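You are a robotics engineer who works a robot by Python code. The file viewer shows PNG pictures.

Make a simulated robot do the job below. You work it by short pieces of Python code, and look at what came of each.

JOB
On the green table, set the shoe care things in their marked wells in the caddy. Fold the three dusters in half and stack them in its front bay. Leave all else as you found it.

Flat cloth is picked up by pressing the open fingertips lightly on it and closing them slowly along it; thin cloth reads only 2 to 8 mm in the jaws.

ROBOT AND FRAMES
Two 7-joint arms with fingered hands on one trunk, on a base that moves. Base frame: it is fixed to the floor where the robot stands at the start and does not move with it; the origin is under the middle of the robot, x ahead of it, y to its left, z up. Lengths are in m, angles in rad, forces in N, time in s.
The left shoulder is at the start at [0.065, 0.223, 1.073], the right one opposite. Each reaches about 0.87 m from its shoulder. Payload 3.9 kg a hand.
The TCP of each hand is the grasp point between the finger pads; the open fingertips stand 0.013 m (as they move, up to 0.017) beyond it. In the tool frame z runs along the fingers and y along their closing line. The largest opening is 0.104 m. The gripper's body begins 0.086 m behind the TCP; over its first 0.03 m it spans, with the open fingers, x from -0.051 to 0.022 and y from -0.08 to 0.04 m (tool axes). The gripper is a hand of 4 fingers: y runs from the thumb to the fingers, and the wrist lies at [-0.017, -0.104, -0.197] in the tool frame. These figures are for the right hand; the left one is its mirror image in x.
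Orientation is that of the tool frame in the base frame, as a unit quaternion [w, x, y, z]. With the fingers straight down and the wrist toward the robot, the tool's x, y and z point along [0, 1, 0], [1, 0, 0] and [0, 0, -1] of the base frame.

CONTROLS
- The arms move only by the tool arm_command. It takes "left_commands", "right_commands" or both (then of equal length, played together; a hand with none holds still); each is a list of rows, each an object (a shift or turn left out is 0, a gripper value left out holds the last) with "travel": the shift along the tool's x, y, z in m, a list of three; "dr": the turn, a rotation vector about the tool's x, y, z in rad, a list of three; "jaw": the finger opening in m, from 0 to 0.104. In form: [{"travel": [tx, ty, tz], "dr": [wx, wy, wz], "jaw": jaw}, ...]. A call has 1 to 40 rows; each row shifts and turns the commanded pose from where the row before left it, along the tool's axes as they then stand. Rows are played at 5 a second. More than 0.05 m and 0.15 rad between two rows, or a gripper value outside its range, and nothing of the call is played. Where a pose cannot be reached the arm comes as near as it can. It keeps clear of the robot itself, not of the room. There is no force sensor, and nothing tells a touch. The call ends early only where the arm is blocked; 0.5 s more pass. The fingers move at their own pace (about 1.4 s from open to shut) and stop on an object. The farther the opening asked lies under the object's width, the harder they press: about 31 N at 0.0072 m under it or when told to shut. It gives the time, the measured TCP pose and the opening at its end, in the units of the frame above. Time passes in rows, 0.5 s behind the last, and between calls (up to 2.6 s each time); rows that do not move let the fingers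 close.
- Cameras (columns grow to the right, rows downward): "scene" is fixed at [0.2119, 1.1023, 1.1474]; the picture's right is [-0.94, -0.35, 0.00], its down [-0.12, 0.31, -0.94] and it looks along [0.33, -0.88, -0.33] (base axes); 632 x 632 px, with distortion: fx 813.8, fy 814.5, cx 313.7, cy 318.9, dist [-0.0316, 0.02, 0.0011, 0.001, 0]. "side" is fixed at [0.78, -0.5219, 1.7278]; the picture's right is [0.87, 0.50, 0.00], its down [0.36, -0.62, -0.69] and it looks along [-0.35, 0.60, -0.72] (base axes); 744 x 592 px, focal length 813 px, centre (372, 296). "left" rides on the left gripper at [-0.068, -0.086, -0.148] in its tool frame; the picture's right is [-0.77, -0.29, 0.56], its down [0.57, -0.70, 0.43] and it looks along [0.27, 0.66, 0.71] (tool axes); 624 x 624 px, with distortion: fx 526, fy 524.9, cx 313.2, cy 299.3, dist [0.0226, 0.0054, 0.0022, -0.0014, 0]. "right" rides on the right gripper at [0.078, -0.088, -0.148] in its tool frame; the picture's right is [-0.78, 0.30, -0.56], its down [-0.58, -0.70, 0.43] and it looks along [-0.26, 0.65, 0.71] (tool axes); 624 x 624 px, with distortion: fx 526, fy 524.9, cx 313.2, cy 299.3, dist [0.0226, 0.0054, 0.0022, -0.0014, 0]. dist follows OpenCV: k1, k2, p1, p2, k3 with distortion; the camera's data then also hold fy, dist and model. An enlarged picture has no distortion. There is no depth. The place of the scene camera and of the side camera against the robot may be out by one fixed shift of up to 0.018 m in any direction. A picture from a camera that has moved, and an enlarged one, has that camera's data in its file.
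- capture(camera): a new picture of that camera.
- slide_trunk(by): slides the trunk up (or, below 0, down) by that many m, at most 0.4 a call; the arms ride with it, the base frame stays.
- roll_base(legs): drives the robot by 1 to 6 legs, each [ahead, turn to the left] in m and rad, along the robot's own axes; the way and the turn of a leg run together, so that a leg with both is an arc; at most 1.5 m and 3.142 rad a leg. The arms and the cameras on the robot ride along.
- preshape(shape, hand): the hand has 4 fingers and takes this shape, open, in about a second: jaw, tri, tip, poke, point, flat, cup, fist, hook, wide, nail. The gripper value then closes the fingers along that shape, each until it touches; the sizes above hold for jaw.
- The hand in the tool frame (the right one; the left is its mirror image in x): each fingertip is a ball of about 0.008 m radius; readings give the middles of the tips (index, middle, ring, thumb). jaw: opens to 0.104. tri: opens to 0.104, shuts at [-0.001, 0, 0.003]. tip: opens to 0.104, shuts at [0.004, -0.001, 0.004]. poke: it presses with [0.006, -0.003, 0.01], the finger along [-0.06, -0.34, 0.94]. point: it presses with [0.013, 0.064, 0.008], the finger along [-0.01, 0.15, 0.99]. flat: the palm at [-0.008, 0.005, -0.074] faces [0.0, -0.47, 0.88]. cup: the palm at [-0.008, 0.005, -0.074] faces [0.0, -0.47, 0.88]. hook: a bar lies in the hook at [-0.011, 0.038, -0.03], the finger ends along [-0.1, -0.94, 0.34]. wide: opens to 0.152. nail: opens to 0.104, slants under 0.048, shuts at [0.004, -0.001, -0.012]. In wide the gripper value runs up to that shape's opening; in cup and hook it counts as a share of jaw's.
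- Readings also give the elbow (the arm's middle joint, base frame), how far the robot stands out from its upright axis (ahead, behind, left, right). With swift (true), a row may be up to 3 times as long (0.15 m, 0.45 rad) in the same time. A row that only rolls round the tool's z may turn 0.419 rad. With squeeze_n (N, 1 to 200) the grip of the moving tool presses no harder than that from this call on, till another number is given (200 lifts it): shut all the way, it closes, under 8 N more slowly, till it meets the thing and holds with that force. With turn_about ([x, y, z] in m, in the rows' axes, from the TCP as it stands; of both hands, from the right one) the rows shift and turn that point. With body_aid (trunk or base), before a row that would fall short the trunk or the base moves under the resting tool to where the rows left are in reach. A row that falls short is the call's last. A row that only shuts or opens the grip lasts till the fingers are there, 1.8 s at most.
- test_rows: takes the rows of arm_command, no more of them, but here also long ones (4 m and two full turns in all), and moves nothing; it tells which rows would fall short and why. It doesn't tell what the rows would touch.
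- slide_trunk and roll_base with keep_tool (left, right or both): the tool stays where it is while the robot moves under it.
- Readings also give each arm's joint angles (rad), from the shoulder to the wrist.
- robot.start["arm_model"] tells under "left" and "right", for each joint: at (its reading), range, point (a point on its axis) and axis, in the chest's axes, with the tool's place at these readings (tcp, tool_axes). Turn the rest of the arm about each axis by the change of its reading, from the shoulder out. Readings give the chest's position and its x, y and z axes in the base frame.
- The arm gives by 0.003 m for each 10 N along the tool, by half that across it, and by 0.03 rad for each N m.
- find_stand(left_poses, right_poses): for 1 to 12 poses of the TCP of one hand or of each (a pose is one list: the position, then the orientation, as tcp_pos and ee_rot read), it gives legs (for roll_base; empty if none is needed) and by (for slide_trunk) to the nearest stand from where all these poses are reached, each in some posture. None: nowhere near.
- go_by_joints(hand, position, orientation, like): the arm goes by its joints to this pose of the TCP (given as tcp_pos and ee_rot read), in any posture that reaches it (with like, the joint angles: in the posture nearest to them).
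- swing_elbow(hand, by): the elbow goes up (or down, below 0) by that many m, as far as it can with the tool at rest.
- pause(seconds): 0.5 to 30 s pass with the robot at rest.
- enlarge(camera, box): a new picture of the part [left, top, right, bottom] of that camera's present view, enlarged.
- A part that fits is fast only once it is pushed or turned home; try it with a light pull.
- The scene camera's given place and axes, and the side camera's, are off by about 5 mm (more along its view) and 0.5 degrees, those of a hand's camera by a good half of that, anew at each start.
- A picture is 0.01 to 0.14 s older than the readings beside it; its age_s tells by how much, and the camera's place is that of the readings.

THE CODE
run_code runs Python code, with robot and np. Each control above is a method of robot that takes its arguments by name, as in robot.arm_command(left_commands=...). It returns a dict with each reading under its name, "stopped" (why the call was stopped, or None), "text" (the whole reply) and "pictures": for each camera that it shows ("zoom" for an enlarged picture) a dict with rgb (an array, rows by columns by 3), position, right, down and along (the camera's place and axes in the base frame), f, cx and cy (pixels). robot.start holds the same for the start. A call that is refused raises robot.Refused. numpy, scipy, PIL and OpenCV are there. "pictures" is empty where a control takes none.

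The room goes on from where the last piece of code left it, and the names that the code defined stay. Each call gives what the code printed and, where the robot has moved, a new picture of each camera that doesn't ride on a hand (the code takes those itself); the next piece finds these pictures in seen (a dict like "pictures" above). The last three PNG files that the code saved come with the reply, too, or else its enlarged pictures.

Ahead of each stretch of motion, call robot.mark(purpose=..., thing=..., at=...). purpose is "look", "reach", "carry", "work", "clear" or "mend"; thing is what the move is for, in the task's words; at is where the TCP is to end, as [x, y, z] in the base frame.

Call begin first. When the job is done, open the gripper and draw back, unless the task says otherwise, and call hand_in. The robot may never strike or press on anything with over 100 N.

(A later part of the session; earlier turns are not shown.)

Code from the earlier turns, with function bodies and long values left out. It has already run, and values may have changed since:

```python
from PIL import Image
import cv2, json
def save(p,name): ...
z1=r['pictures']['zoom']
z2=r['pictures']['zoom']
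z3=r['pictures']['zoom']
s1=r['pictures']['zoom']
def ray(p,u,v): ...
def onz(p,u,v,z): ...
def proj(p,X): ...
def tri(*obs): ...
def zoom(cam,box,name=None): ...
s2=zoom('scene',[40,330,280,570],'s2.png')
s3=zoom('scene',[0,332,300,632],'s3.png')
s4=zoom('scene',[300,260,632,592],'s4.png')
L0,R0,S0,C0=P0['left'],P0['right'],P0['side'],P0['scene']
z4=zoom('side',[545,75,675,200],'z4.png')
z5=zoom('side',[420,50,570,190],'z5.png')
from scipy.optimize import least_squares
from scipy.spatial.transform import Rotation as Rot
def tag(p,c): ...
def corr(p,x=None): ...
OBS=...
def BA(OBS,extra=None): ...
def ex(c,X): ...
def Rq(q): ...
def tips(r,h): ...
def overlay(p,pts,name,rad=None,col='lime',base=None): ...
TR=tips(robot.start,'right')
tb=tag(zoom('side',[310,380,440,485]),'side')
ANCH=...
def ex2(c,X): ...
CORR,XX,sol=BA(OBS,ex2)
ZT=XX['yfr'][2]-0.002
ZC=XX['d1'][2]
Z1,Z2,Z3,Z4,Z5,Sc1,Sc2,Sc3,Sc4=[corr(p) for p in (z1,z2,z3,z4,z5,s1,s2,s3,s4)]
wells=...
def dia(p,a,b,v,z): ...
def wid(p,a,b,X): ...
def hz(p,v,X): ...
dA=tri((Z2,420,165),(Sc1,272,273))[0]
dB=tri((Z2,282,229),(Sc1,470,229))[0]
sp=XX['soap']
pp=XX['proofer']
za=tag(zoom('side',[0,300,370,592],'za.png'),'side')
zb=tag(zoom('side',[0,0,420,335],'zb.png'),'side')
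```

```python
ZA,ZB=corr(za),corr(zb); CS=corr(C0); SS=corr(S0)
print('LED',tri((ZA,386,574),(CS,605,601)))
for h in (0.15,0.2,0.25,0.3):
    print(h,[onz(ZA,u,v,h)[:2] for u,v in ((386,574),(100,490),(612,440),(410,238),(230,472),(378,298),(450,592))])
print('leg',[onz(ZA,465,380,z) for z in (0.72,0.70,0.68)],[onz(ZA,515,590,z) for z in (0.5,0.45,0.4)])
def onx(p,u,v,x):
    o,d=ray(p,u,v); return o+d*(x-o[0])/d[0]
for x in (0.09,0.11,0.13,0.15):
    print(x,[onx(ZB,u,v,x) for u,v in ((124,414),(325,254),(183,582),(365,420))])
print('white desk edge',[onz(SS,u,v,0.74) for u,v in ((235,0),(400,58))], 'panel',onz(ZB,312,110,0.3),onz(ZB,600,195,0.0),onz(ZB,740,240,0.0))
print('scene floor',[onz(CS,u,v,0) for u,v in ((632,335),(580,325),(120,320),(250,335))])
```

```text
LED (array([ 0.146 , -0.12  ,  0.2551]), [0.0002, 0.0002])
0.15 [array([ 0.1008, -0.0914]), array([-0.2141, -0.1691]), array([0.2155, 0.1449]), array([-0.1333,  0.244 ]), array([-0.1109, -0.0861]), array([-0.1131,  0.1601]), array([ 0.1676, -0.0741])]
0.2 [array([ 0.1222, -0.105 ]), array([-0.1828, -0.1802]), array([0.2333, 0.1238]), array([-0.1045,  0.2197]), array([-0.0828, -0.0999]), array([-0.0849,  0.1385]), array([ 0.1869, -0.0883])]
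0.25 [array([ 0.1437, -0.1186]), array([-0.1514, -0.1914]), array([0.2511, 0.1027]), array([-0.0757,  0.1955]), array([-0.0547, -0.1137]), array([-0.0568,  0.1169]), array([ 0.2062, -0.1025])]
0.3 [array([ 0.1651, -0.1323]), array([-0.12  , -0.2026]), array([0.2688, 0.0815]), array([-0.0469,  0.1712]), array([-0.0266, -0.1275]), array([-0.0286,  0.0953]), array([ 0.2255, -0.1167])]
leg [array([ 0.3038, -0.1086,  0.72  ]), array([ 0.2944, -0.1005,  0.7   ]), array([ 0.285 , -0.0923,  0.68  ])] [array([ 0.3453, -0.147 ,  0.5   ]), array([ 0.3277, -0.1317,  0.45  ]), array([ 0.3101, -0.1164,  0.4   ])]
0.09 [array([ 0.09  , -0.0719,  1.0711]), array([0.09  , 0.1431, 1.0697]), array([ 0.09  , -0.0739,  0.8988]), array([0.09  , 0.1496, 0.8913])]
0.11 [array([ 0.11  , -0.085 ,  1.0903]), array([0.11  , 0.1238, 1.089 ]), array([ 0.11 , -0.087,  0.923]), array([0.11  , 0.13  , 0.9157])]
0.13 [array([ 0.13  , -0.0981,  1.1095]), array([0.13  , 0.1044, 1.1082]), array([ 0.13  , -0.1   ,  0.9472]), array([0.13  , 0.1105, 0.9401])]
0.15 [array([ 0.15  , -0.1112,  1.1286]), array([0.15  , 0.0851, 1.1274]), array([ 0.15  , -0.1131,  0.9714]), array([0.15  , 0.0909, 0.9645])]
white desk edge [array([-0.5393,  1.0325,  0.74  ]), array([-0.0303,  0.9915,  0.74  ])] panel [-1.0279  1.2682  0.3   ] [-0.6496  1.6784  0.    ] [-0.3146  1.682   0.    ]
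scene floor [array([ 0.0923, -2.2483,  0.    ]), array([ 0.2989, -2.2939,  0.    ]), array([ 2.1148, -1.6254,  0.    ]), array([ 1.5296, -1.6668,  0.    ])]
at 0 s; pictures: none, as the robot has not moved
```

```python
AM=robot.start['arm_model']
def rotm(a,t):
    K=np.array([[0,-a[2],a[1]],[a[2],0,-a[0]],[-a[1],a[0],0]]); return np.eye(3)+np.sin(t)*K+(1-np.cos(t))*K@K
AMn={h:dict(at=np.array(m['at']),rng=np.array(m['range']),pt=np.array(m['point']),ax=np.array(m['axis'])/np.linalg.norm(m['axis'],axis=1)[:,None],tcp=np.array(m['tcp']),R=Rot.from_matrix(np.array(m['tool_axes']).T).as_matrix()) for h,m in AM.items()}
def fk(h,q):
    m=AMn[h];R=np.eye(3);t=np.zeros(3);P=[];A=[]
    for i in range(7):
        P.append(R@m['pt'][i]+t);A.append(R@m['ax'][i])
        Ri=rotm(m['ax'][i],q[i]-m['at'][i]); t=t+R@(m['pt'][i]-Ri@m['pt'][i]); R=R@Ri
    return R@m['tcp']+t,R@m['R'],np.array(P),np.array(A)
def ik(h,p,R,q0,it=60,mar=0.05):
    m=AMn[h];q=np.array(q0,float);lo=m['rng'][:,0]+mar;hi=m['rng'][:,1]-mar
    for _ in range(it):
        x,Rx,P,A=fk(h,q); e=np.r_[p-x,0.25*Rot.from_matrix(R@Rx.T).as_rotvec()]
        if np.linalg.norm(e)<2e-4: break
        J=np.r_[np.cross(A,x-P).T,0.25*A.T]
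        w=np.ones(7)
        for k in range(2):
            Jw=J*w; dq=w*(Jw.T@np.linalg.solve(Jw@Jw.T+1e-4*np.eye(6),e))
            bad=((q<=lo+1e-6)&(dq<0))|((q>=hi-1e-6)&(dq>0))
            if not bad.any(): break
            w[bad]=0
        dq*=min(1,0.3/np.abs(dq).max()); q=np.clip(q+dq,lo,hi)
    return q,np.linalg.norm(e)
def Rdown(psi):
    c,s=np.cos(psi),np.sin(psi); return np.array([[-s,c,0],[c,s,0],[0,0,-1.]]).T
def Rz(a): return rotm(np.array([0,0,1.]),a)
D=np.radians
def tochest(st,p,R):
    Rb=Rz(st[2]); return Rb.T@(np.array(p)-[st[0],st[1],st[3]]),Rb.T@R
def chestclear(P):
    pts=np.r_[np.linspace(P[2],P[3],6)[2:],np.linspace(P[3],P[5],8)]
    d=np.maximum(np.abs(pts-[0.0,0,-0.04])-[0.13,0.13,0.13],0); return np.linalg.norm(d,axis=1).min()-0.05
ITEM={'brush1':((0.550,0.523,0.795),[-34]),'brush2':((0.590,0.372,0.795),[26]),'suede':((0.514,0.618,0.805),[42]),
'white':((0.520,0.232,.81),None),'red':((0.598,0.236,.81),None),'dA':((0.577,0.166,.83),None),'black':((0.591,0.1065,.81),None),'dB':((0.530,0.088,.83),None),'brown':((0.561,0.031,.81),None),'blue':((0.641,0.031,.81),None),'soap':((0.570,-0.039,.845),None),'proofer':((0.58,0.622,.86),None),
'WbrushA':((0.422,0.770,.81),[5.4]),'WbrushB':((0.4066,0.945,.81),[5.4]),'Wsuede':((0.414,0.858,.82),[5.4]),'Wwhite':((0.491,0.75,.82),None),'Wblack':((0.4705,0.977,.82),None),'Wproofer':((0.54,0.977,.87),None),'Wd1':((0.56,0.763,.84),None)}
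def evalstand(st,h='left',items=ITEM,dz=(0,0.08)):
    for k,(p,ps) in items.items():
        out=[]
        q0=AMn[h]['at']
        for psi in (ps or range(-90,100,15)):
            ok=True
            for d in dz:
                pc,Rc=tochest(st,np.array(p)+[0,0,d],Rdown(D(psi))); q,e=ik(h,pc,Rc,q0)
                P=fk(h,q)[2]
                if e>1e-3 or q[3]<0.35 or chestclear(P)<0: ok=False;break
            if ok: out.append(psi); qq=q
        print('  ',k,out if not ps else (out,qq.round(2) if out else None))
import time
for st in [(0.0,0.40,D(-35),1.072),(0.0,0.42,D(-50),1.072),(0.03,0.28,D(0),1.072)]:
    t=time.time();print(st); evalstand(st);print(time.time()-t)
```

```text
(0.0, 0.4, np.float64(-0.6108652381980153), 1.072)
   brush1 ([], None)
   brush2 ([26], array([ 0.56,  1.29, -0.62,  2.31,  0.78, -1.95,  1.96]))
   suede ([], None)
   white [-90, -75, -60, -45, -30, -15]
   red [-90, -75, -60, -45, -30, -15, 0, 15, 30, 45, 60, 75, 90]
   dA [-90, -75, -60, -45, -30, -15, 0, 15, 30, 45, 60, 75, 90]
   black [-90, -75, -60, -45, -30, -15, 0, 15, 30, 45, 60, 75]
   dB [-90, -75, -60, -45, -30, -15, 0, 15, 30, 45, 60, 75, 90]
   brown [-90, -75, -60, -45, -30, -15, 0, 15, 30, 45]
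   blue [-90, -75, -60, -45, -30, -15, 0, 15, 30]
   soap [-90, -75, -60, -45, -30, -15, 0, 15]
   proofer [-90, -75, -60, -45, -30, -15, 0, 15, 30, 45, 60, 75]
   WbrushA ([], None)
   WbrushB ([5.4], array([-0.66,  0.4 ,  1.59,  2.07,  1.15, -1.71, -0.29]))
   Wsuede ([5.4], array([-0.57,  0.29,  1.54,  2.37,  1.08, -1.81, -0.12]))
   Wwhite [-90, -75, -60, -45, -30, -15]
   Wblack [-75, -60, -45, -30, -15, 0, 15, 30, 45, 60, 75, 90]
   Wproofer [-60, -45, -30, -15, 0, 15, 30, 45, 60, 75, 90]
   Wd1 [-90, -75, -60, -45, -30, -15, 0, 15, 30, 45, 60, 75]
0.9804551601409912
(0.0, 0.42, np.float64(-0.8726646259971648), 1.072)
   brush1 ([], None)
   brush2 ([26], array([-0.13,  1.4 ,  0.03,  2.42,  0.81, -1.94,  1.99]))
   suede ([], None)
   white [-90, -75, -60, -45, -30, -15, 0, 15, 30, 45]
   red [-90, -75, -60, -45, -30, -15, 0, 15, 30, 45, 60]
   dA [-90, -75, -60, -45, -30, -15, 0, 15, 30, 45, 60, 75, 90]
   black [-90, -75, -60, -45, -30, -15, 0, 15, 30, 45, 60, 75, 90]
   dB [-90, -75, -60, -45, -30, -15, 0, 15, 30, 45, 60, 75, 90]
   brown [-90, -75, -60, -45, -30, -15, 0, 15, 30, 45, 60, 75]
   blue [-90, -75, -60, -45, -30, -15, 0, 15, 30, 45]
   soap [-90, -75, -60, -45, -30, -15, 0, 15, 30]
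   proofer [-90, -75, -60, -45, -30, -15]
   WbrushA ([], None)
   WbrushB ([5.4], array([-0.73,  0.25,  1.88,  1.98,  1.15, -1.76, -0.41]))
   Wsuede ([5.4], array([-0.64,  0.13,  1.85,  2.31,  1.13, -1.83, -0.23]))
   Wwhite [-90, -75, -60, -45, -30, -15, 45]
   Wblack [-60, -45, -30, -15, 0, 15, 30, 45, 60, 75, 90]
   Wproofer [-60, -45, -30, -15, 0, 15, 30, 45, 60, 75, 90]
   Wd1 [-90, -75, -60, -45, -30, -15, 0, 15, 30, 45, 60]
1.0108642578125
(0.03, 0.28, np.float64(0.0), 1.072)
   brush1 ([-34], array([ 0.25,  1.14, -0.15,  2.25,  1.18, -1.27,  0.19]))
   brush2 ([26], array([ 0.99,  0.8 , -1.  ,  2.09,  0.64, -1.85,  1.68]))
   suede ([42], array([ 0.18,  1.25, -0.22,  2.39,  0.67, -1.78,  1.51]))
   white [-90, -75]
   red [-90, -75, -60, -45, -30, -15]
   dA [-90, -75, -60, -45]
   black [-90, -75, -60, -45]
   dB []
   brown [-90]
   blue [-75, -60, -45, -30]
   soap []
   proofer [-90, -75, -60, -45, -30, -15, 0, 15, 30, 45, 60, 75, 90]
   WbrushA ([5.4], array([-0.39,  0.83,  0.71,  2.33,  1.04, -1.52,  0.18]))
   WbrushB ([5.4], array([-0.27,  0.97,  0.86,  1.75,  1.19, -1.51, -0.27]))
   Wsuede ([5.4], array([-0.33,  0.88,  0.83,  2.07,  1.14, -1.54, -0.04]))
   Wwhite [-90, -75, -60, -45, -30, -15, 0, 15, 30, 45, 60, 75, 90]
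   Wblack [-45, -30, -15, 0, 15, 30, 45, 60, 75, 90]
   Wproofer [-30, -15, 0, 15, 30, 45, 60, 75, 90]
   Wd1 [-90, -75, -60, -45, -30, -15, 0, 15, 30, 45, 60, 75, 90]
1.4702074527740479
at 0 s; pictures: none, as the robot has not moved
```

```python
def ikm(h,pc,Rc,q0,n=6):
    # ik with null-space push toward joint margins
    m=AMn[h]; q,e=ik(h,pc,Rc,q0)
    if e>1e-3: return q,e
    for _ in range(n):
        lo=q-m['rng'][:,0]; hi=m['rng'][:,1]-q
        g=np.exp(-lo/0.2)-np.exp(-hi/0.2)
        x,Rx,P,A=fk(h,q); J=np.r_[np.cross(A,x-P).T,A.T]; N=np.linalg.svd(J)[2][-1]
        s=np.clip(N@g*0.8,-0.2,0.2)
        if abs(s)<0.01: break
        q2,e2=ik(h,pc,Rc,q+N*s,it=8)
        if e2<1e-3 and chestclear(fk(h,q2)[2])>0: q,e=q2,e2
        else: break
    return q,e
def margin(h,q):
    m=AMn[h]; mm=np.minimum(q-m['rng'][:,0],m['rng'][:,1]-q); mm[3]=min(m['rng'][3,1]-q[3],(q[3]-0.3)*0.7); return mm.min()
POS=[((0.550,0.523,0.795),-34),((0.590,0.372,0.795),26),((0.514,0.618,0.805),42),((0.520,0.232,.81),-10),((0.641,0.031,.81),-30),((0.570,-0.039,.845),-40),((0.570,-0.039,.93),-40),((0.561,0.031,.81),-25),
((0.422,0.770,.81),5.4),((0.422,0.770,.89),5.4),((0.4066,0.945,.81),5.4),((0.4705,0.977,.82),5.4),((0.54,0.977,.87),20),((0.54,0.977,.95),20),((0.491,0.75,.82),5.4)]
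res=[];t=time.time()
for x in (-0.04,0.03):
  for y in (0.26,0.32,0.38):
    for hd in (-10,-20,-30):
      for z in (1.07,1.15,1.22):
        st=(x,y,D(hd),z);ms=[]
        for p,psi in POS:
            q,e=ikm('left',*tochest(st,p,Rdown(D(psi))),AMn['left']['at'])
            ms.append(margin('left',q) if e<1e-3 else -e*10)
        res.append((min(ms),int(np.argmin(ms)),np.mean(ms),x,y,hd,z))
res.sort(reverse=True)
for r in res[:15]: print(np.round(r,3))
print(time.time()-t)
```

```text
[  0.39    4.      0.521  -0.04    0.26  -10.      1.15 ]
[  0.387   9.      0.542  -0.04    0.26  -20.      1.15 ]
[  0.349   3.      0.538   0.03    0.26  -30.      1.22 ]
[  0.349   2.      0.496  -0.04    0.26  -10.      1.07 ]
[  0.331   9.      0.54    0.03    0.26  -10.      1.22 ]
[  0.331   9.      0.558   0.03    0.26  -20.      1.22 ]
[  0.311   3.      0.518  -0.04    0.26  -30.      1.15 ]
[  0.305   9.      0.552  -0.04    0.32  -30.      1.22 ]
[  0.282  11.      0.552  -0.04    0.26  -20.      1.22 ]
[  0.281   2.      0.494  -0.04    0.26  -20.      1.07 ]
[  0.245   9.      0.508   0.03    0.26  -10.      1.15 ]
[  0.224   2.      0.505   0.03    0.26  -20.      1.15 ]
[  0.217   9.      0.516  -0.04    0.32  -30.      1.15 ]
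[  0.213   9.      0.503  -0.04    0.32  -20.      1.15 ]
[  0.192   4.      0.424  -0.04    0.32  -10.      1.07 ]
2.646697998046875
at 0 s; pictures: none, as the robot has not moved
```

```python
ey=np.array([-np.sin(D(5)),np.cos(D(5)),0]); exx=np.array([np.cos(D(5)),np.sin(D(5)),0])
CL={'pink':[(0.373,0.035,0.778)],'orange':[(0.351,0.293,0.778)],'yellow':[(0.327,0.556,0.778)],'bay':[(0.19,0.835,0.93),(0.335,0.848,0.79)]}
def bi(st,name):
    ms=[]
    for c in CL[name]:
        for h,s in (('left',1),('right',-1)):
            best=-9
            for q0 in (AMn[h]['at'],)+( (np.array([1.267,1.025,0.855,2.03,2.075,-1.606,1.969]),) if 0 else ()):
                q,e=ikm(h,*tochest(st,np.array(c)+s*0.09*ey,Rdown(D(5))),q0)
                m=min(margin(h,q),chestclear(fk(h,q)[2])*10) if e<1e-3 else -e*10
                best=max(best,m)
            ms.append(best)
    return min(ms)
for (x,y) in ((-0.03,0.28),(-0.03,0.36),(-0.03,0.44),(-0.1,0.44),(-0.1,0.36)):
    for z in (1.10,1.18):
        print(x,y,z)
        for n in CL: print('   ',n,np.round([bi((x,y,D(hd),z),n) for hd in (-30,-15,0,15,30,45,60)],2))
```

```text
-0.03 0.28 1.1
    pink [ 0.16 -1.87 -2.6  -3.28 -4.16 -4.25 -5.81]
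    orange [-0.53 -0.85 -0.65 -1.26 -1.8  -2.47 -3.26]
    yellow [-0.02  0.1  -0.15  0.08  0.23  0.26  0.06]
    bay [-2.12 -2.47 -1.46 -0.61  0.14  0.32  0.28]
-0.03 0.28 1.18
    pink [ 0.35  0.31 -2.9  -3.6  -4.43 -5.39 -5.29]
    orange [-0.5  -0.5   0.12 -1.53 -2.1  -2.78 -3.65]
    yellow [-0.4   0.08  0.15  0.26  0.4   0.38  0.22]
    bay [-4.07 -2.75 -2.   -0.89 -0.09  0.31 -0.17]
-0.03 0.36 1.1
    pink [-0.02 -2.4  -3.19 -3.98 -5.43 -6.05 -6.31]
    orange [-0.09 -0.33 -1.13 -1.96 -2.56 -3.27 -3.68]
    yellow [ 0.05 -0.72 -0.33  0.06  0.17 -1.25 -2.  ]
    bay [-2.23 -1.34 -0.73  0.12  0.27  0.38  0.33]
-0.03 0.36 1.18
    pink [ 0.08  0.2  -3.5  -4.27 -5.17 -5.68 -5.74]
    orange [-0.5   0.1   0.1  -2.18 -2.76 -3.44 -4.27]
    yellow [-0.28 -0.16  0.1   0.22  0.33  0.17 -2.48]
    bay [-1.83 -1.25 -1.08 -0.07  0.3   0.38  0.38]
-0.03 0.44 1.1
    pink [-2.16 -2.94 -3.77 -5.43 -6.28 -6.71 -6.52]
    orange [-0.46 -1.21 -1.69 -2.64 -3.33 -4.1  -4.73]
    yellow [-0.89 -1.06 -0.47 -0.33 -0.9  -1.57 -2.4 ]
    bay [-1.57 -0.94 -0.34 -0.26  0.05  0.16  0.3 ]
-0.03 0.44 1.18
    pink [-0.52 -1.53 -4.12 -4.94 -5.91 -7.14 -7.39]
    orange [-0.49  0.24 -2.26 -2.83 -3.55 -4.31 -4.96]
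    yellow [-0.3  -0.06 -0.47  0.23 -1.41 -2.03 -2.79]
    bay [-1.12 -1.05 -0.29 -0.2   0.05  0.2   0.37]
-0.1 0.44 1.1
    pink [-0.62 -2.89 -3.67 -5.43 -6.39 -6.94 -6.98]
    orange [ 0.21  0.2  -1.67 -2.41 -3.19 -4.04 -4.93]
    yellow [-0.63 -0.23  0.1   0.22  0.06 -2.02 -2.81]
    bay [-1.48 -0.84 -0.18  0.05  0.15  0.32  0.36]
-0.1 0.44 1.18
    pink [-0.58 -0.41 -4.03 -4.87 -5.79 -6.09 -6.62]
    orange [ 0.4   0.42  0.34 -2.78 -3.52 -4.29 -5.21]
    yellow [ 0.05  0.14  0.26  0.23  0.15 -2.49 -3.17]
    bay [-1.27 -1.03 -0.12  0.06  0.19  0.36  0.36]
-0.1 0.36 1.1
    pink [-0.1  -0.03 -3.03 -3.84 -5.77 -6.4  -5.39]
    orange [-0.39  0.24  0.28 -1.77 -2.51 -3.33 -4.19]
    yellow [-0.27 -0.23  0.07  0.2   0.27  0.08 -2.56]
    bay [-2.67 -1.61 -0.7   0.14  0.35  0.37  0.36]
-0.1 0.36 1.18
    pink [-0.17  0.05  0.07 -4.21 -5.07 -6.02 -5.99]
    orange [ 0.25  0.31  0.24  0.17 -2.88 -3.65 -4.48]
    yellow [-0.29  0.14  0.24  0.34  0.28  0.21 -3.  ]
    bay [-3.29 -1.47 -0.98 -0.08  0.36  0.35 -0.03]
at 0 s; pictures: none, as the robot has not moved
```

```python
from scipy.spatial.transform import Slerp
ST=dict(robot.start)
def upd(r):
    for k,v in r.items():
        if k not in('pictures',): ST[k]=v
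    if r.get('stopped'): print('STOPPED:',r['stopped'])
    return r
def pose(h): return np.array(ST[h+'_tcp_pos'],float),Rq(ST[h+'_ee_rot']).as_matrix()
def yaw_of(R): return np.degrees(np.arctan2(R[1,1],R[0,1]))
def dense(p0,R0,wps,j0):
    # wps: (pos, R or None, blend radius, jaw or None, speed per row)
    P=[np.array(p0,float)];Rs=[R0];B=[0];J=[j0];V=[None]
    for w in wps:
        P.append(np.array(w['p'],float));Rs.append(w.get('R',Rs[-1]));B.append(w.get('b',0.04));J.append(w.get('j',J[-1]));V.append(w.get('v',0.046))
    n=len(P)-1; L=[max(np.linalg.norm(P[i+1]-P[i]),1e-6) for i in range(n)]
    U=np.linspace(0,n,n*200+1); out=[]
    sl=Slerp(np.arange(n+1),Rot.from_matrix(np.array(Rs)))
    X=np.array([np.interp(U,np.arange(n+1),np.array(P)[:,k]) for k in range(3)]).T
    for i in range(1,n):
        a=min(B[i]/L[i-1],0.5 if i>1 else 0.9);b=min(B[i]/L[i],0.5 if i<n-1 else 0.9)
        if a<=0: continue
        A=P[i]+(P[i-1]-P[i])*a;C=P[i]+(P[i+1]-P[i])*b
        m=(U>=i-a)&(U<=i+b); t=np.where(U[m]<i,0.5*(U[m]-i+a)/a,0.5+0.5*(U[m]-i)/b)[:,None]
        X[m]=(1-t)**2*A+2*t*(1-t)*P[i]+t*t*C
    Vs=np.array(V[1:])[np.minimum(U.astype(int),n-1)]
    return U,X,sl,np.interp(U,np.arange(n+1),J),Vs
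def timing(paths,acc=0.016):
    U=paths[0][0]; ds=np.zeros(len(U)-1); vm=np.full(len(U),1.0)
    for _,X,sl,J,Vs in paths:
        Rr=sl(U); a=(Rr[:-1].inv()*Rr[1:]).magnitude()
        ds=np.maximum(ds,np.maximum(np.linalg.norm(np.diff(X,axis=0),axis=1),a*0.046/0.135)); vm=np.minimum(vm,Vs)
    ds=np.maximum(ds,1e-7); v=vm.copy(); v[0]=v[-1]=0.003
    for i in range(1,len(v)): v[i]=min(v[i],np.sqrt(v[i-1]**2+2*acc*ds[i-1]))
    for i in range(len(v)-2,-1,-1): v[i]=min(v[i],np.sqrt(v[i+1]**2+2*acc*ds[i]))
    T=np.r_[0,np.cumsum(ds/(0.5*(v[1:]+v[:-1])))]; N=max(1,int(np.ceil(T[-1])))
    return np.interp(np.linspace(0,T[-1],N+1),T,U)
JAW={'left':0.104,'right':0.104}
def mkrows(path,us,jaw):
    U,X,sl,J,_=path
    P=np.array([np.interp(us,U,X[:,k]) for k in range(3)]).T; Rr=sl(np.clip(us,0,U[-1])); Js=np.interp(us,U,J); rows=[]; last=Js[0]
    for i in range(1,len(us)):
        row={'travel':Rr[i-1].inv().apply(P[i]-P[i-1]).tolist(),'dr':(Rr[i-1].inv()*Rr[i]).as_rotvec().tolist()}
        if jaw and abs(Js[i]-last)>1e-6 and (abs(Js[i]-Js[-1])>0.0035 or abs(Js[i]-Js[-1])<1e-6) and (abs(Js[i]-last)>0.0035 or abs(Js[i]-Js[-1])<1e-6):
            row['jaw']=float(Js[i]); last=Js[i]
        rows.append(row)
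    return rows,P,Rr
def plan(acc=0.016,**hw):
    paths={h:dense(*pose(h),w,JAW[h]) for h,w in hw.items()}
    us=timing(list(paths.values()),acc)
    return {h:mkrows(paths[h],us,any('j' in w for w in hw[h])) for h in hw}
def show(h):
    p,R=pose(h); print(h,'tcp',p,'yaw %.2f'%yaw_of(R),'z-axis',R[:,2],'w',ST[h+'_gripper_width'],'q',np.round(ST[h+'_joint angles'],2))
def send(rows,**kw):
    n=len(next(iter(rows.values())))
    for a in range(0,n,40):
        r=upd(robot.arm_command(**{h+'_commands':v[a:a+40] for h,v in rows.items()},**kw))
        if r.get('stopped'): print(r['text']); break
    for h,v in rows.items():
        for row in v:
            if 'jaw' in row: JAW[h]=row['jaw']
        show(h)
    return r
def go(test=False,acc=0.016,kw={},**hw):
    pl=plan(acc,**hw); rows={h:v[0] for h,v in pl.items()}
    print('rows',len(next(iter(rows.values()))))
    if test: 
        r=robot.test_rows(**{h+'_commands':v[:40] for h,v in rows.items()}); print(r['text']); return r
    return send(rows,**kw)
go(test=True,right=[dict(p=(0.33,-0.30,0.97),R=Rdown(D(15)))])
```

```text
rows 10
every row is in reach
right fingertips at the last pose, as now bent (base frame): [[0.384, -0.273, 0.967], [0.391, -0.295, 0.966], [0.396, -0.319, 0.97], [0.272, -0.316, 0.969]]
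at 0 s; pictures: scene, side
```

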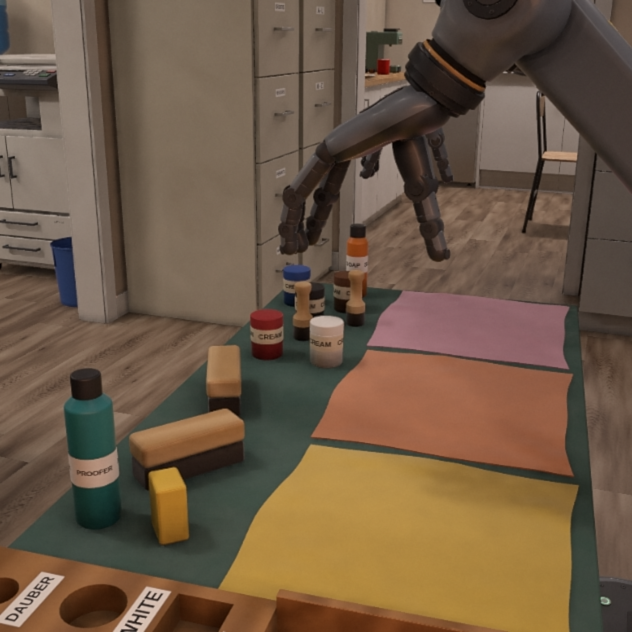

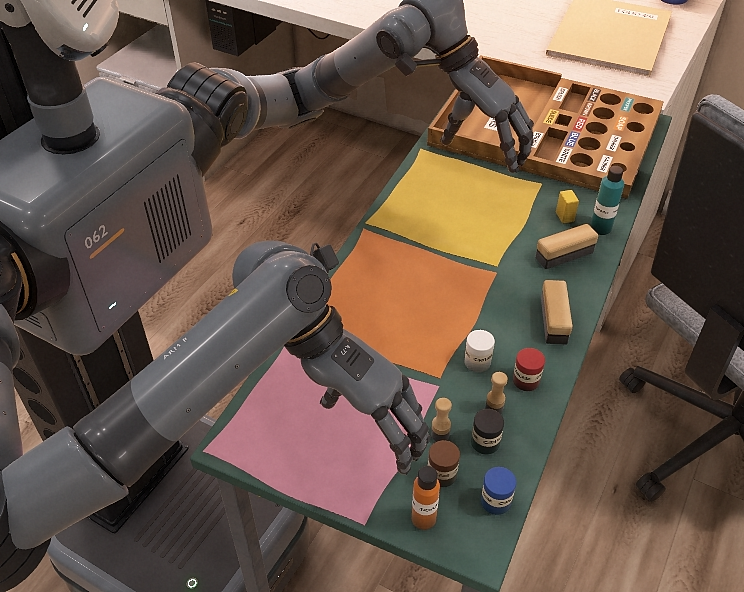

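```python
robot.mark(purpose='clear',thing='right hand, out of the way to the shoe care things',at=[0.33,-0.30,1.05])
go(right=[dict(p=(0.33,-0.30,0.97),R=Rdown(D(15)))])
r=upd(robot.slide_trunk(by=0.08)); print(r['text'])
```

```text
rows 10
right tcp [ 0.3302 -0.2985  0.9702] yaw 14.95 z-axis [ 0.0024  0.0032 -1.    ] w 0.1036 q [-0.5   1.1   0.99  2.43 -1.58  1.52 -3.01]
time: 4.6
left_tcp_pos: [0.4025, 0.4533, 1.0541]
left_ee_rot: [0.0, 0.708, 0.706, 0.004]
left_gripper_width: 0.1036
left_shape: jaw
left_fingertips: [[-0.0119, 0.0589, 0.0022], [0.0109, 0.0598, 0.0042], [0.0344, 0.0606, -0.0004], [-0.0004, -0.0607, 0.0013]]
left_joint angles: [-0.248, 0.998, 0.794, 2.354, 1.246, -1.681, 0.278]
left_elbow: [0.0339, 0.477, 1.015]
right_tcp_pos: [0.3304, -0.2986, 1.0489]
right_ee_rot: [-0.001, 0.609, 0.793, 0.002]
right_gripper_width: 0.1036
right_shape: jaw
right_fingertips: [[0.0122, 0.0591, 0.0039], [-0.0105, 0.0594, 0.0033], [-0.0348, 0.0601, -0.0002], [0.0003, -0.0599, 0.0012]]
right_joint angles: [-0.506, 1.096, 0.988, 2.426, -1.578, 1.515, -3.012]
right_elbow: [-0.015, -0.4861, 1.0589]
trunk travel left (down, up): [-0.605, 0.335]
robot x, y, heading: [0.0026, 0.0006, 0.001]
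stands out: [0.48, 0.24, 0.55, 0.55]
chest position: [0.0001, 0.0, 1.152]
chest axes: [[1.0, 0.0, -0.0001], [0.0, 1.0, -0.0001], [0.0001, 0.0001, 1.0]]
at 5 s; pictures: scene, side
```

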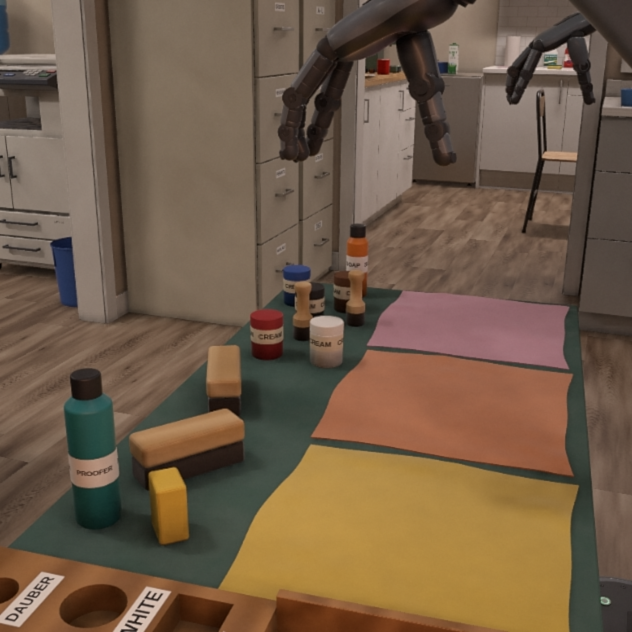

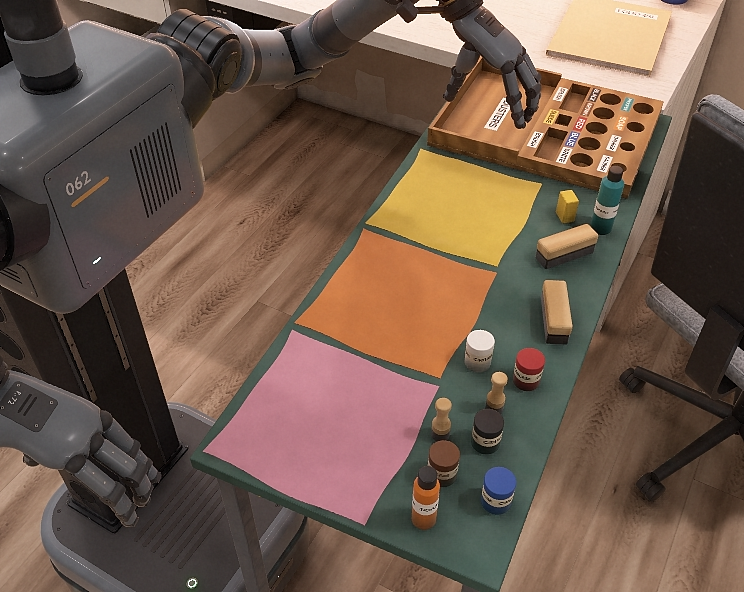

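```python
def cap(cam,name=None):
    r=robot.capture(camera=cam); p=r['pictures'][cam]; p['cam']=cam; p['tcp']={h:pose(h) for h in('left','right')}
    if name: save(p,name)
    return p
L1=cap('left'); R1=cap('right'); S1=tag(seen['side'],'side')
robot.mark(purpose='reach',thing='brush (base to where things and caddy are in reach)',at=[0.47,0.61,1.05])
r=upd(robot.roll_base(legs=[[-0.10,-1.57],[-0.24,0],[0.04,1.31]])); print(r['text'])
L2=cap('left','l2.png')
```

```text
time: 13.7
left_tcp_pos: [0.4542, 0.6198, 1.0548]
left_ee_rot: [0.0, 0.786, 0.618, 0.004]
left_gripper_width: 0.1036
left_shape: jaw
left_fingertips: [[-0.0119, 0.0589, 0.0022], [0.0109, 0.0598, 0.0042], [0.0344, 0.0606, -0.0004], [-0.0004, -0.0607, 0.0013]]
left_joint angles: [-0.246, 1.0, 0.794, 2.354, 1.246, -1.682, 0.278]
left_elbow: [0.1021, 0.73, 1.015]
right_tcp_pos: [0.2069, -0.0941, 1.0495]
right_ee_rot: [-0.001, 0.699, 0.715, 0.0]
right_gripper_width: 0.1036
right_shape: jaw
right_fingertips: [[0.0122, 0.0591, 0.0039], [-0.0105, 0.0594, 0.0033], [-0.0348, 0.0601, -0.0002], [0.0003, -0.0599, 0.0012]]
right_joint angles: [-0.504, 1.101, 0.986, 2.423, -1.576, 1.518, -3.011]
right_elbow: [-0.1729, -0.1952, 1.0602]
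trunk travel left (down, up): [-0.605, 0.335]
robot x, y, heading: [-0.0421, 0.2752, -0.242]
stands out: [0.48, 0.24, 0.55, 0.55]
chest position: [-0.0439, 0.2744, 1.152]
chest axes: [[0.9717, -0.236, -0.0003], [0.236, 0.9717, -0.0001], [0.0003, 0.0, 1.0]]
at 14 s; pictures: scene, side, l2.png
```

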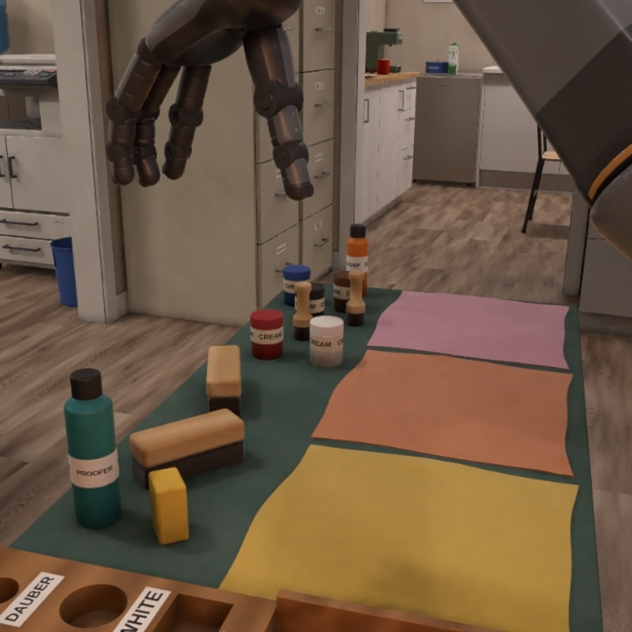

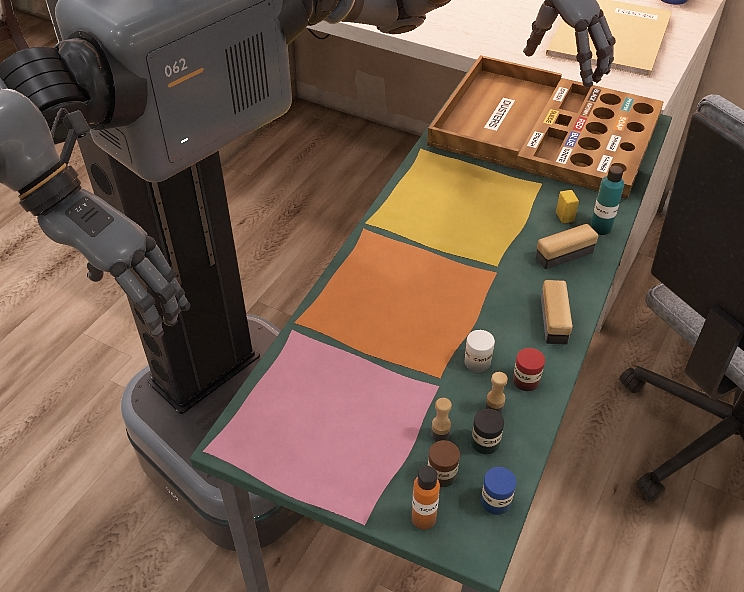

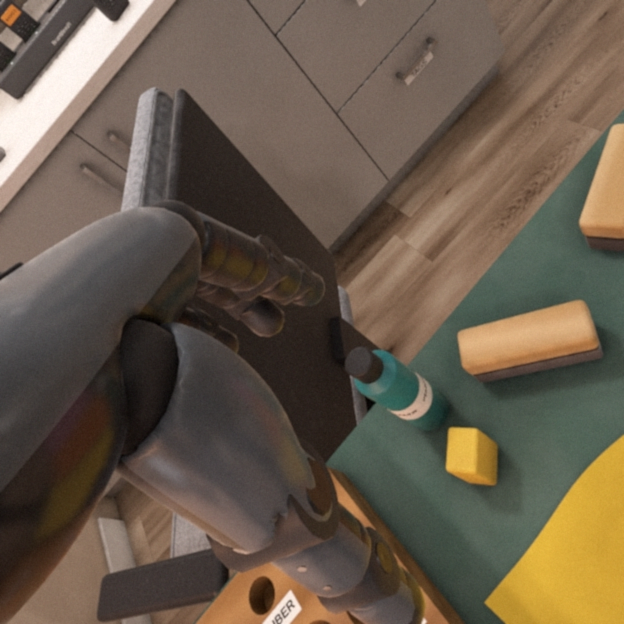

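```python
def box_lines(c,ang,L,W,z0,z1):
    a=D(ang);u=np.array([np.cos(a),np.sin(a),0])*L/2;w=np.array([-np.sin(a),np.cos(a),0])*W/2
    cs=[np.array([c[0],c[1],0])+s*u+t*w for s,t in((1,1),(1,-1),(-1,-1),(-1,1))]
    ls=[np.array([k+[0,0,z] for k in cs+cs[:1]]) for z in(z0,z1)]
    return ls+[np.array([k+[0,0,z0],k+[0,0,z1]]) for k in cs]
def circ(c,r,z,n=48):
    t=np.linspace(0,2*np.pi,n+1); return np.c_[c[0]+r*np.cos(t),c[1]+r*np.sin(t),np.full(n+1,z)]
def draw(p,lines,name=None,col=(0,255,0),im=None,gain=1.0):
    if im is None: im=np.ascontiguousarray(np.clip(255*(np.asarray(p['rgb'])/255.)**(1/gain),0,255).astype(np.uint8))
    for l in lines:
        uv=proj(p,l)
        if np.abs(uv).max()<1e4: cv2.polylines(im,[np.round(uv*16).astype(np.int32)],False,col,1,cv2.LINE_AA,4)
    if name: Image.fromarray(im).save(name)
    return im
BASE={'side':S0,'scene':C0}
def zat(cam,X,half,name=None):
    # zoom about a 3D point; half: half width in m
    p=BASE[cam] if cam in BASE else cap(cam)
    q=corr(p); u,v=proj(q,X)[0]; h=half*p['f']/np.dot(np.array(X)-q['position'],q['along'])
    H,W=p['rgb'].shape[:2]; hv=h*H/W
    u=np.clip(u,h,W-h);v=np.clip(v,hv,H-hv)
    z=tag(zoom(cam,[round(u-h),round(v-hv),round(u+h),round(v+hv)],name),cam); z['tcp']={h_:pose(h_) for h_ in('left','right')}
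    return z
M=box_lines((0.5495,0.5235),55,0.1,0.034,ZT,ZT+0.04)+box_lines((0.5885,0.3725),117,0.1,0.034,ZT,ZT+0.04)+box_lines((0.514,0.618),132,0.032,0.023,ZT,ZT+0.05)+[circ((0.5798,0.6219),0.019,ZT),circ((0.5798,0.6219),0.012,0.893)]
a=zat('side',(0.55,0.55,0.79),0.11); draw(corr(a),M,'a.png',gain=1.3)
b=zat('scene',(0.55,0.52,0.79),0.08); draw(corr(b),M,'b.png',gain=1.3)
c=zat('left',(0.55,0.53,0.79),0.13); draw(corr(c),M,'c.png',gain=1.1)
```

```text
at 14 s; pictures: a.png, b.png, c.png
```

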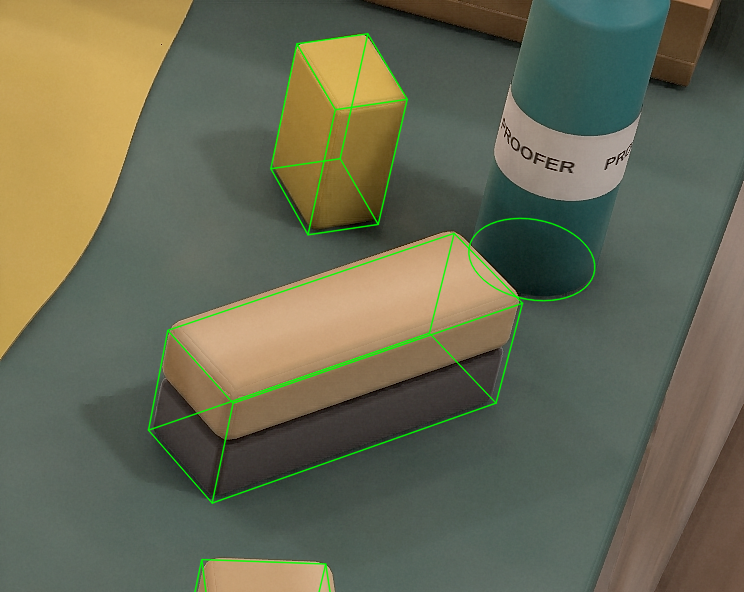

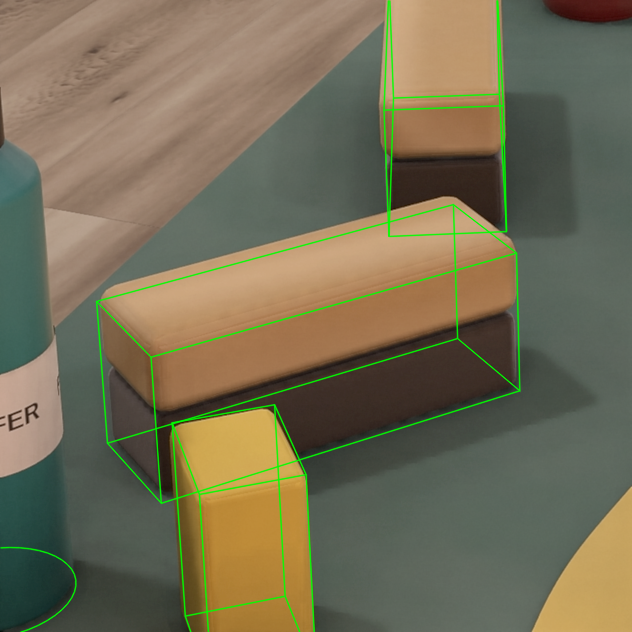

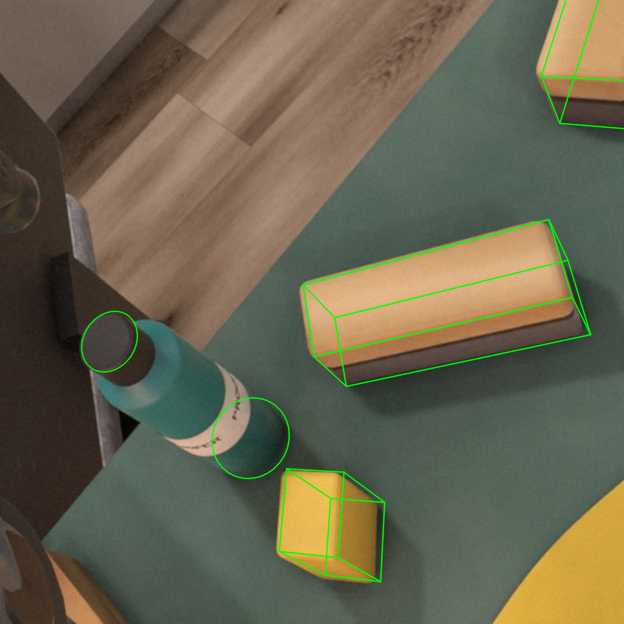

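```python
print('well floor',hz(Z4,291,(0.3977,0.8203)))
robot.mark(purpose='reach',thing='brush',at=[0.5495,0.524,0.80])
r=upd(robot.preshape(shape='tri',hand='left')); print(ST['left_fingertips'],ST['left_gripper_width'])
go(left=[dict(p=(0.5495,0.524,0.93),R=Rdown(D(-34.5)),j=0.066,b=0.05),dict(p=(0.5495,0.524,0.86),v=0.03)])
print(ST['left_fingertips'])
T=tips(ST,'left'); TM=[circ(t,0.008,t[2]) for t in T]
a=zat('side',(0.53,0.53,0.89),0.14); draw(corr(a),M+TM,'a.png',gain=1.3)
b=zat('scene',(0.53,0.53,0.89),0.13); draw(corr(b),M+TM,'b.png',gain=1.3)
c=cap('left'); draw(corr(c),M+TM,'c.png',gain=1.1); L3=c
```

```text
well floor 0.7747999999999999
[[-0.0119, 0.0589, 0.0022], [0.0109, 0.0598, 0.0042], [0.03, -0.0074, -0.0489], [-0.0004, -0.0607, 0.0013]] 0.1038
rows 9
left tcp [0.5491 0.524  0.8602] yaw -34.72 z-axis [-0.0027  0.0008 -1.    ] w 0.0662 q [-0.07  0.96  0.08  2.04  1.03 -1.19 -0.04]
[[-0.0103, 0.0401, 0.004], [0.0114, 0.0414, 0.004], [0.0302, -0.0072, -0.0543], [-0.0005, -0.0415, 0.0033]]
at 17 s; pictures: scene, side, a.png, b.png, c.png
```

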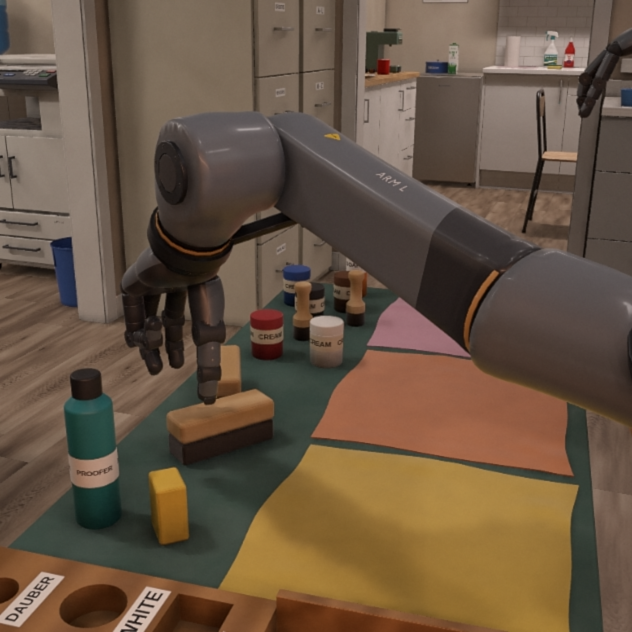

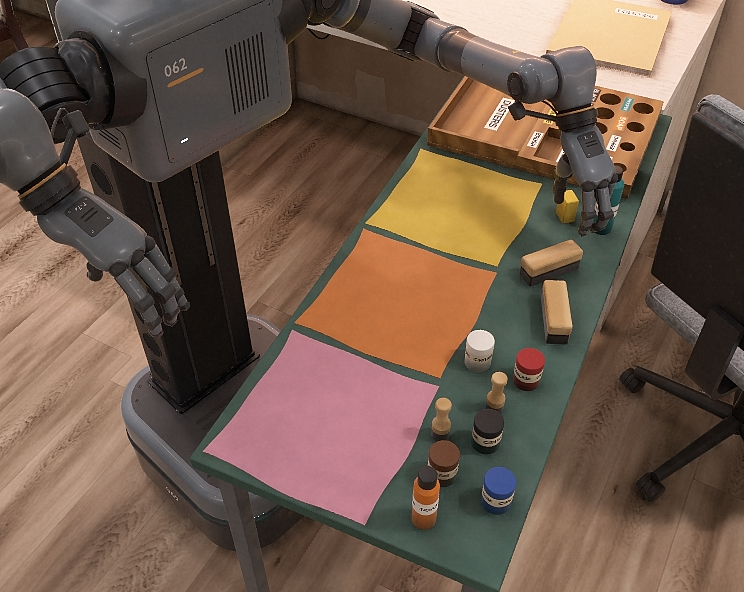

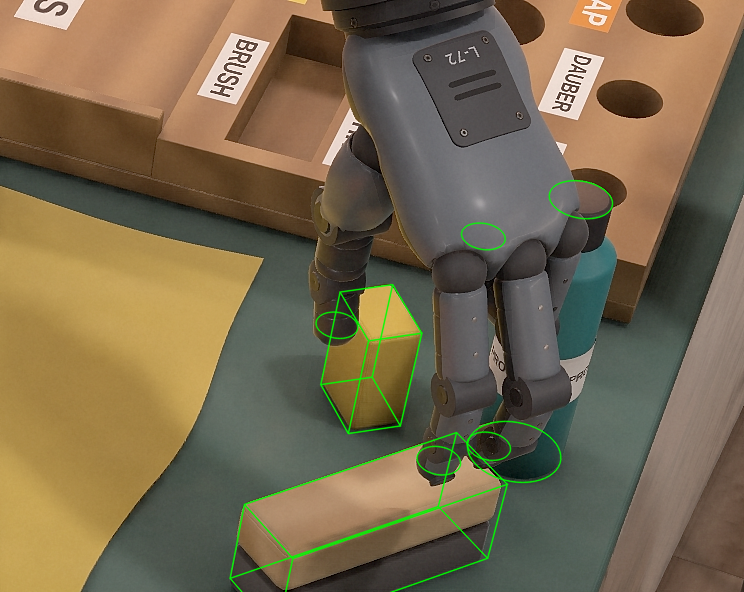

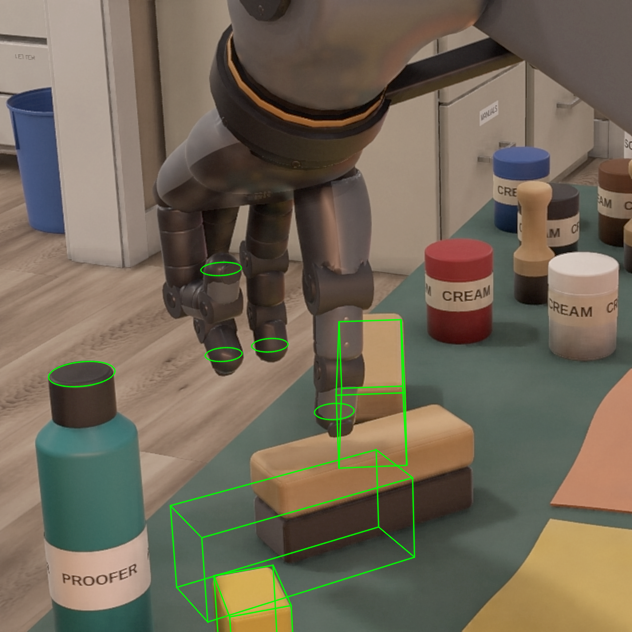

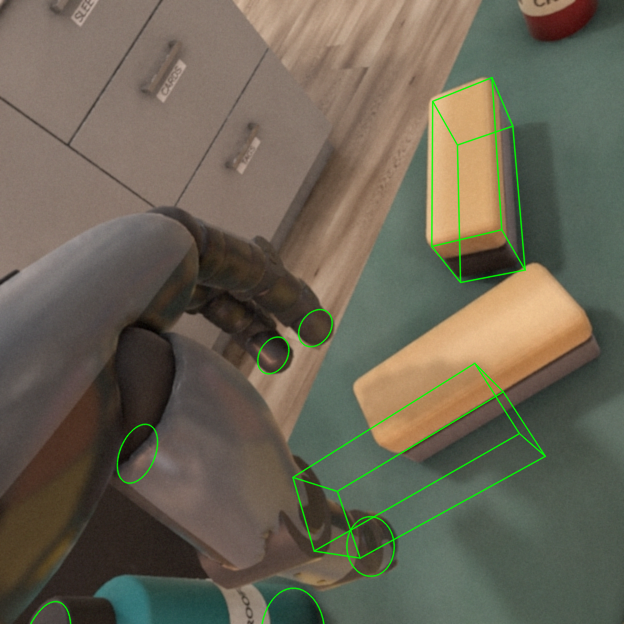

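```python
cc=corr(L3); bb=corr(b)
print([onz(cc,u,v,ZT) for u,v in ((418,461),(600,352))],[onz(bb,u,v,ZT) for u,v in ((286,561),(472,508),(259,532))])
def silfit(obs,model,x0,w=None):
    # obs: list of (picture,[(u,v)..]) outline points; model(x)-> 3D points; distance to projected convex hull
    def res(x):
        r=[];X=model(x)
        for p,pts in obs:
            hull=cv2.convexHull(proj(p,X).astype(np.float32)); s=np.dot(X.mean(0)-p['position'],p['along'])/p['f']
            H=hull[:,0,:].astype(float); idx=cv2.convexHull(proj(p,X).astype(np.float32),returnPoints=False)[:,0]; H=proj(p,X)[idx]
            E=np.roll(H,-1,0)-H; n=np.c_[E[:,1],-E[:,0]]/(np.linalg.norm(E,axis=1)[:,None]+1e-9)
            if ((H.mean(0)-H)*n).sum(1).mean()>0: n=-n
            ok=np.linalg.norm(E,axis=1)>1e-3
            for q in pts: r.append((((np.array(q)-H)*n).sum(1))[ok].max()*s*1000)
        return np.array(r)
    s=least_squares(res,x0,x_scale='jac',diff_step=1e-5); return s.x,s.fun
a=zat('side',(0.54,0.44,0.79),0.12); b=zat('scene',(0.535,0.48,0.79),0.08)
M1=box_lines((0.5355,0.4775),57,0.1,0.035,ZT,ZT+0.042)
draw(corr(a),M1,'a.png',gain=1.3);draw(corr(b),M1,'b.png',gain=1.3);draw(cc,M1,'c.png')
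```

```text
[array([0.5583, 0.5207, 0.7628]), array([0.5032, 0.4402, 0.7628])] [array([0.5588, 0.5171, 0.7628]), array([0.5012, 0.4396, 0.7628]), array([0.5839, 0.498 , 0.7628])]
at 17 s; pictures: a.png, b.png, c.png
```

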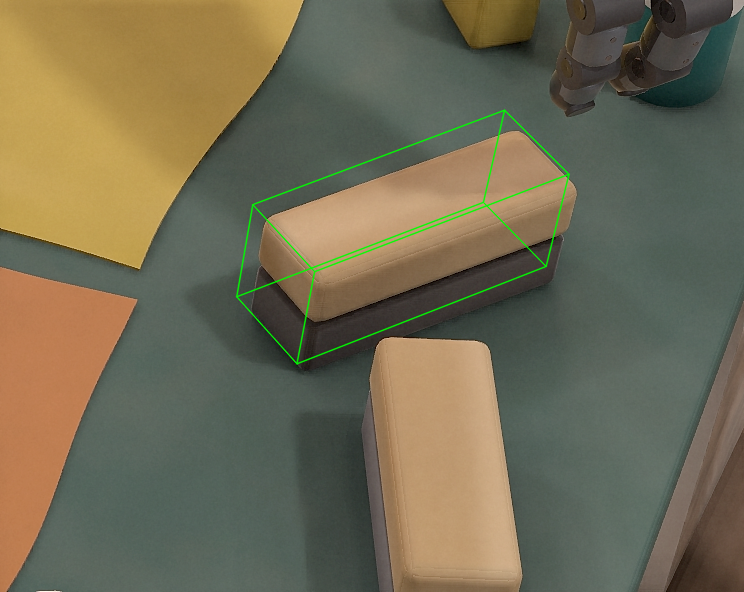

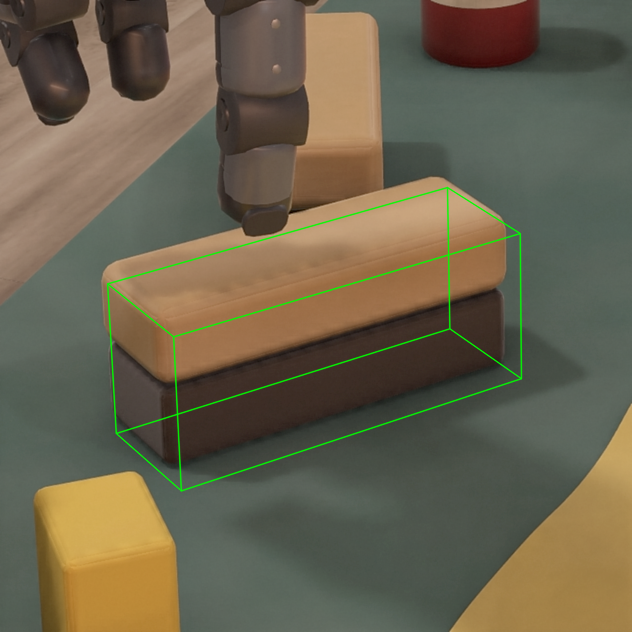

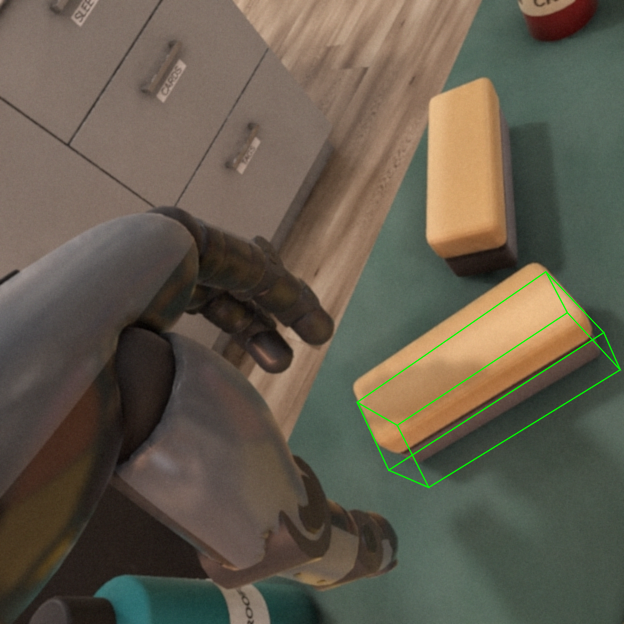

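```python
B1=(0.5438,0.4698)
robot.mark(purpose='reach',thing='brush',at=[B1[0],B1[1],0.799])
go(left=[dict(p=(B1[0],B1[1],0.835),R=Rdown(D(-34.4)),j=0.054,b=0.02),dict(p=(B1[0],B1[1],0.799),v=0.018)])
M1=box_lines(B1,55.6,0.1,0.035,ZT,ZT+0.042)
c=cap('left'); draw(corr(c),M1,'c.png'); L4=c
b=zat('scene',(0.544,0.47,0.80),0.07); draw(corr(b),M1,'b.png',gain=1.3)
```

```text
rows 6
left tcp [0.5443 0.4702 0.7984] yaw -34.31 z-axis [ 0.0018  0.0009 -1.    ] w 0.0536 q [-0.04  0.86 -0.13  2.02  0.82 -1.08  0.05]
at 19 s; pictures: scene, side, c.png, b.png
```

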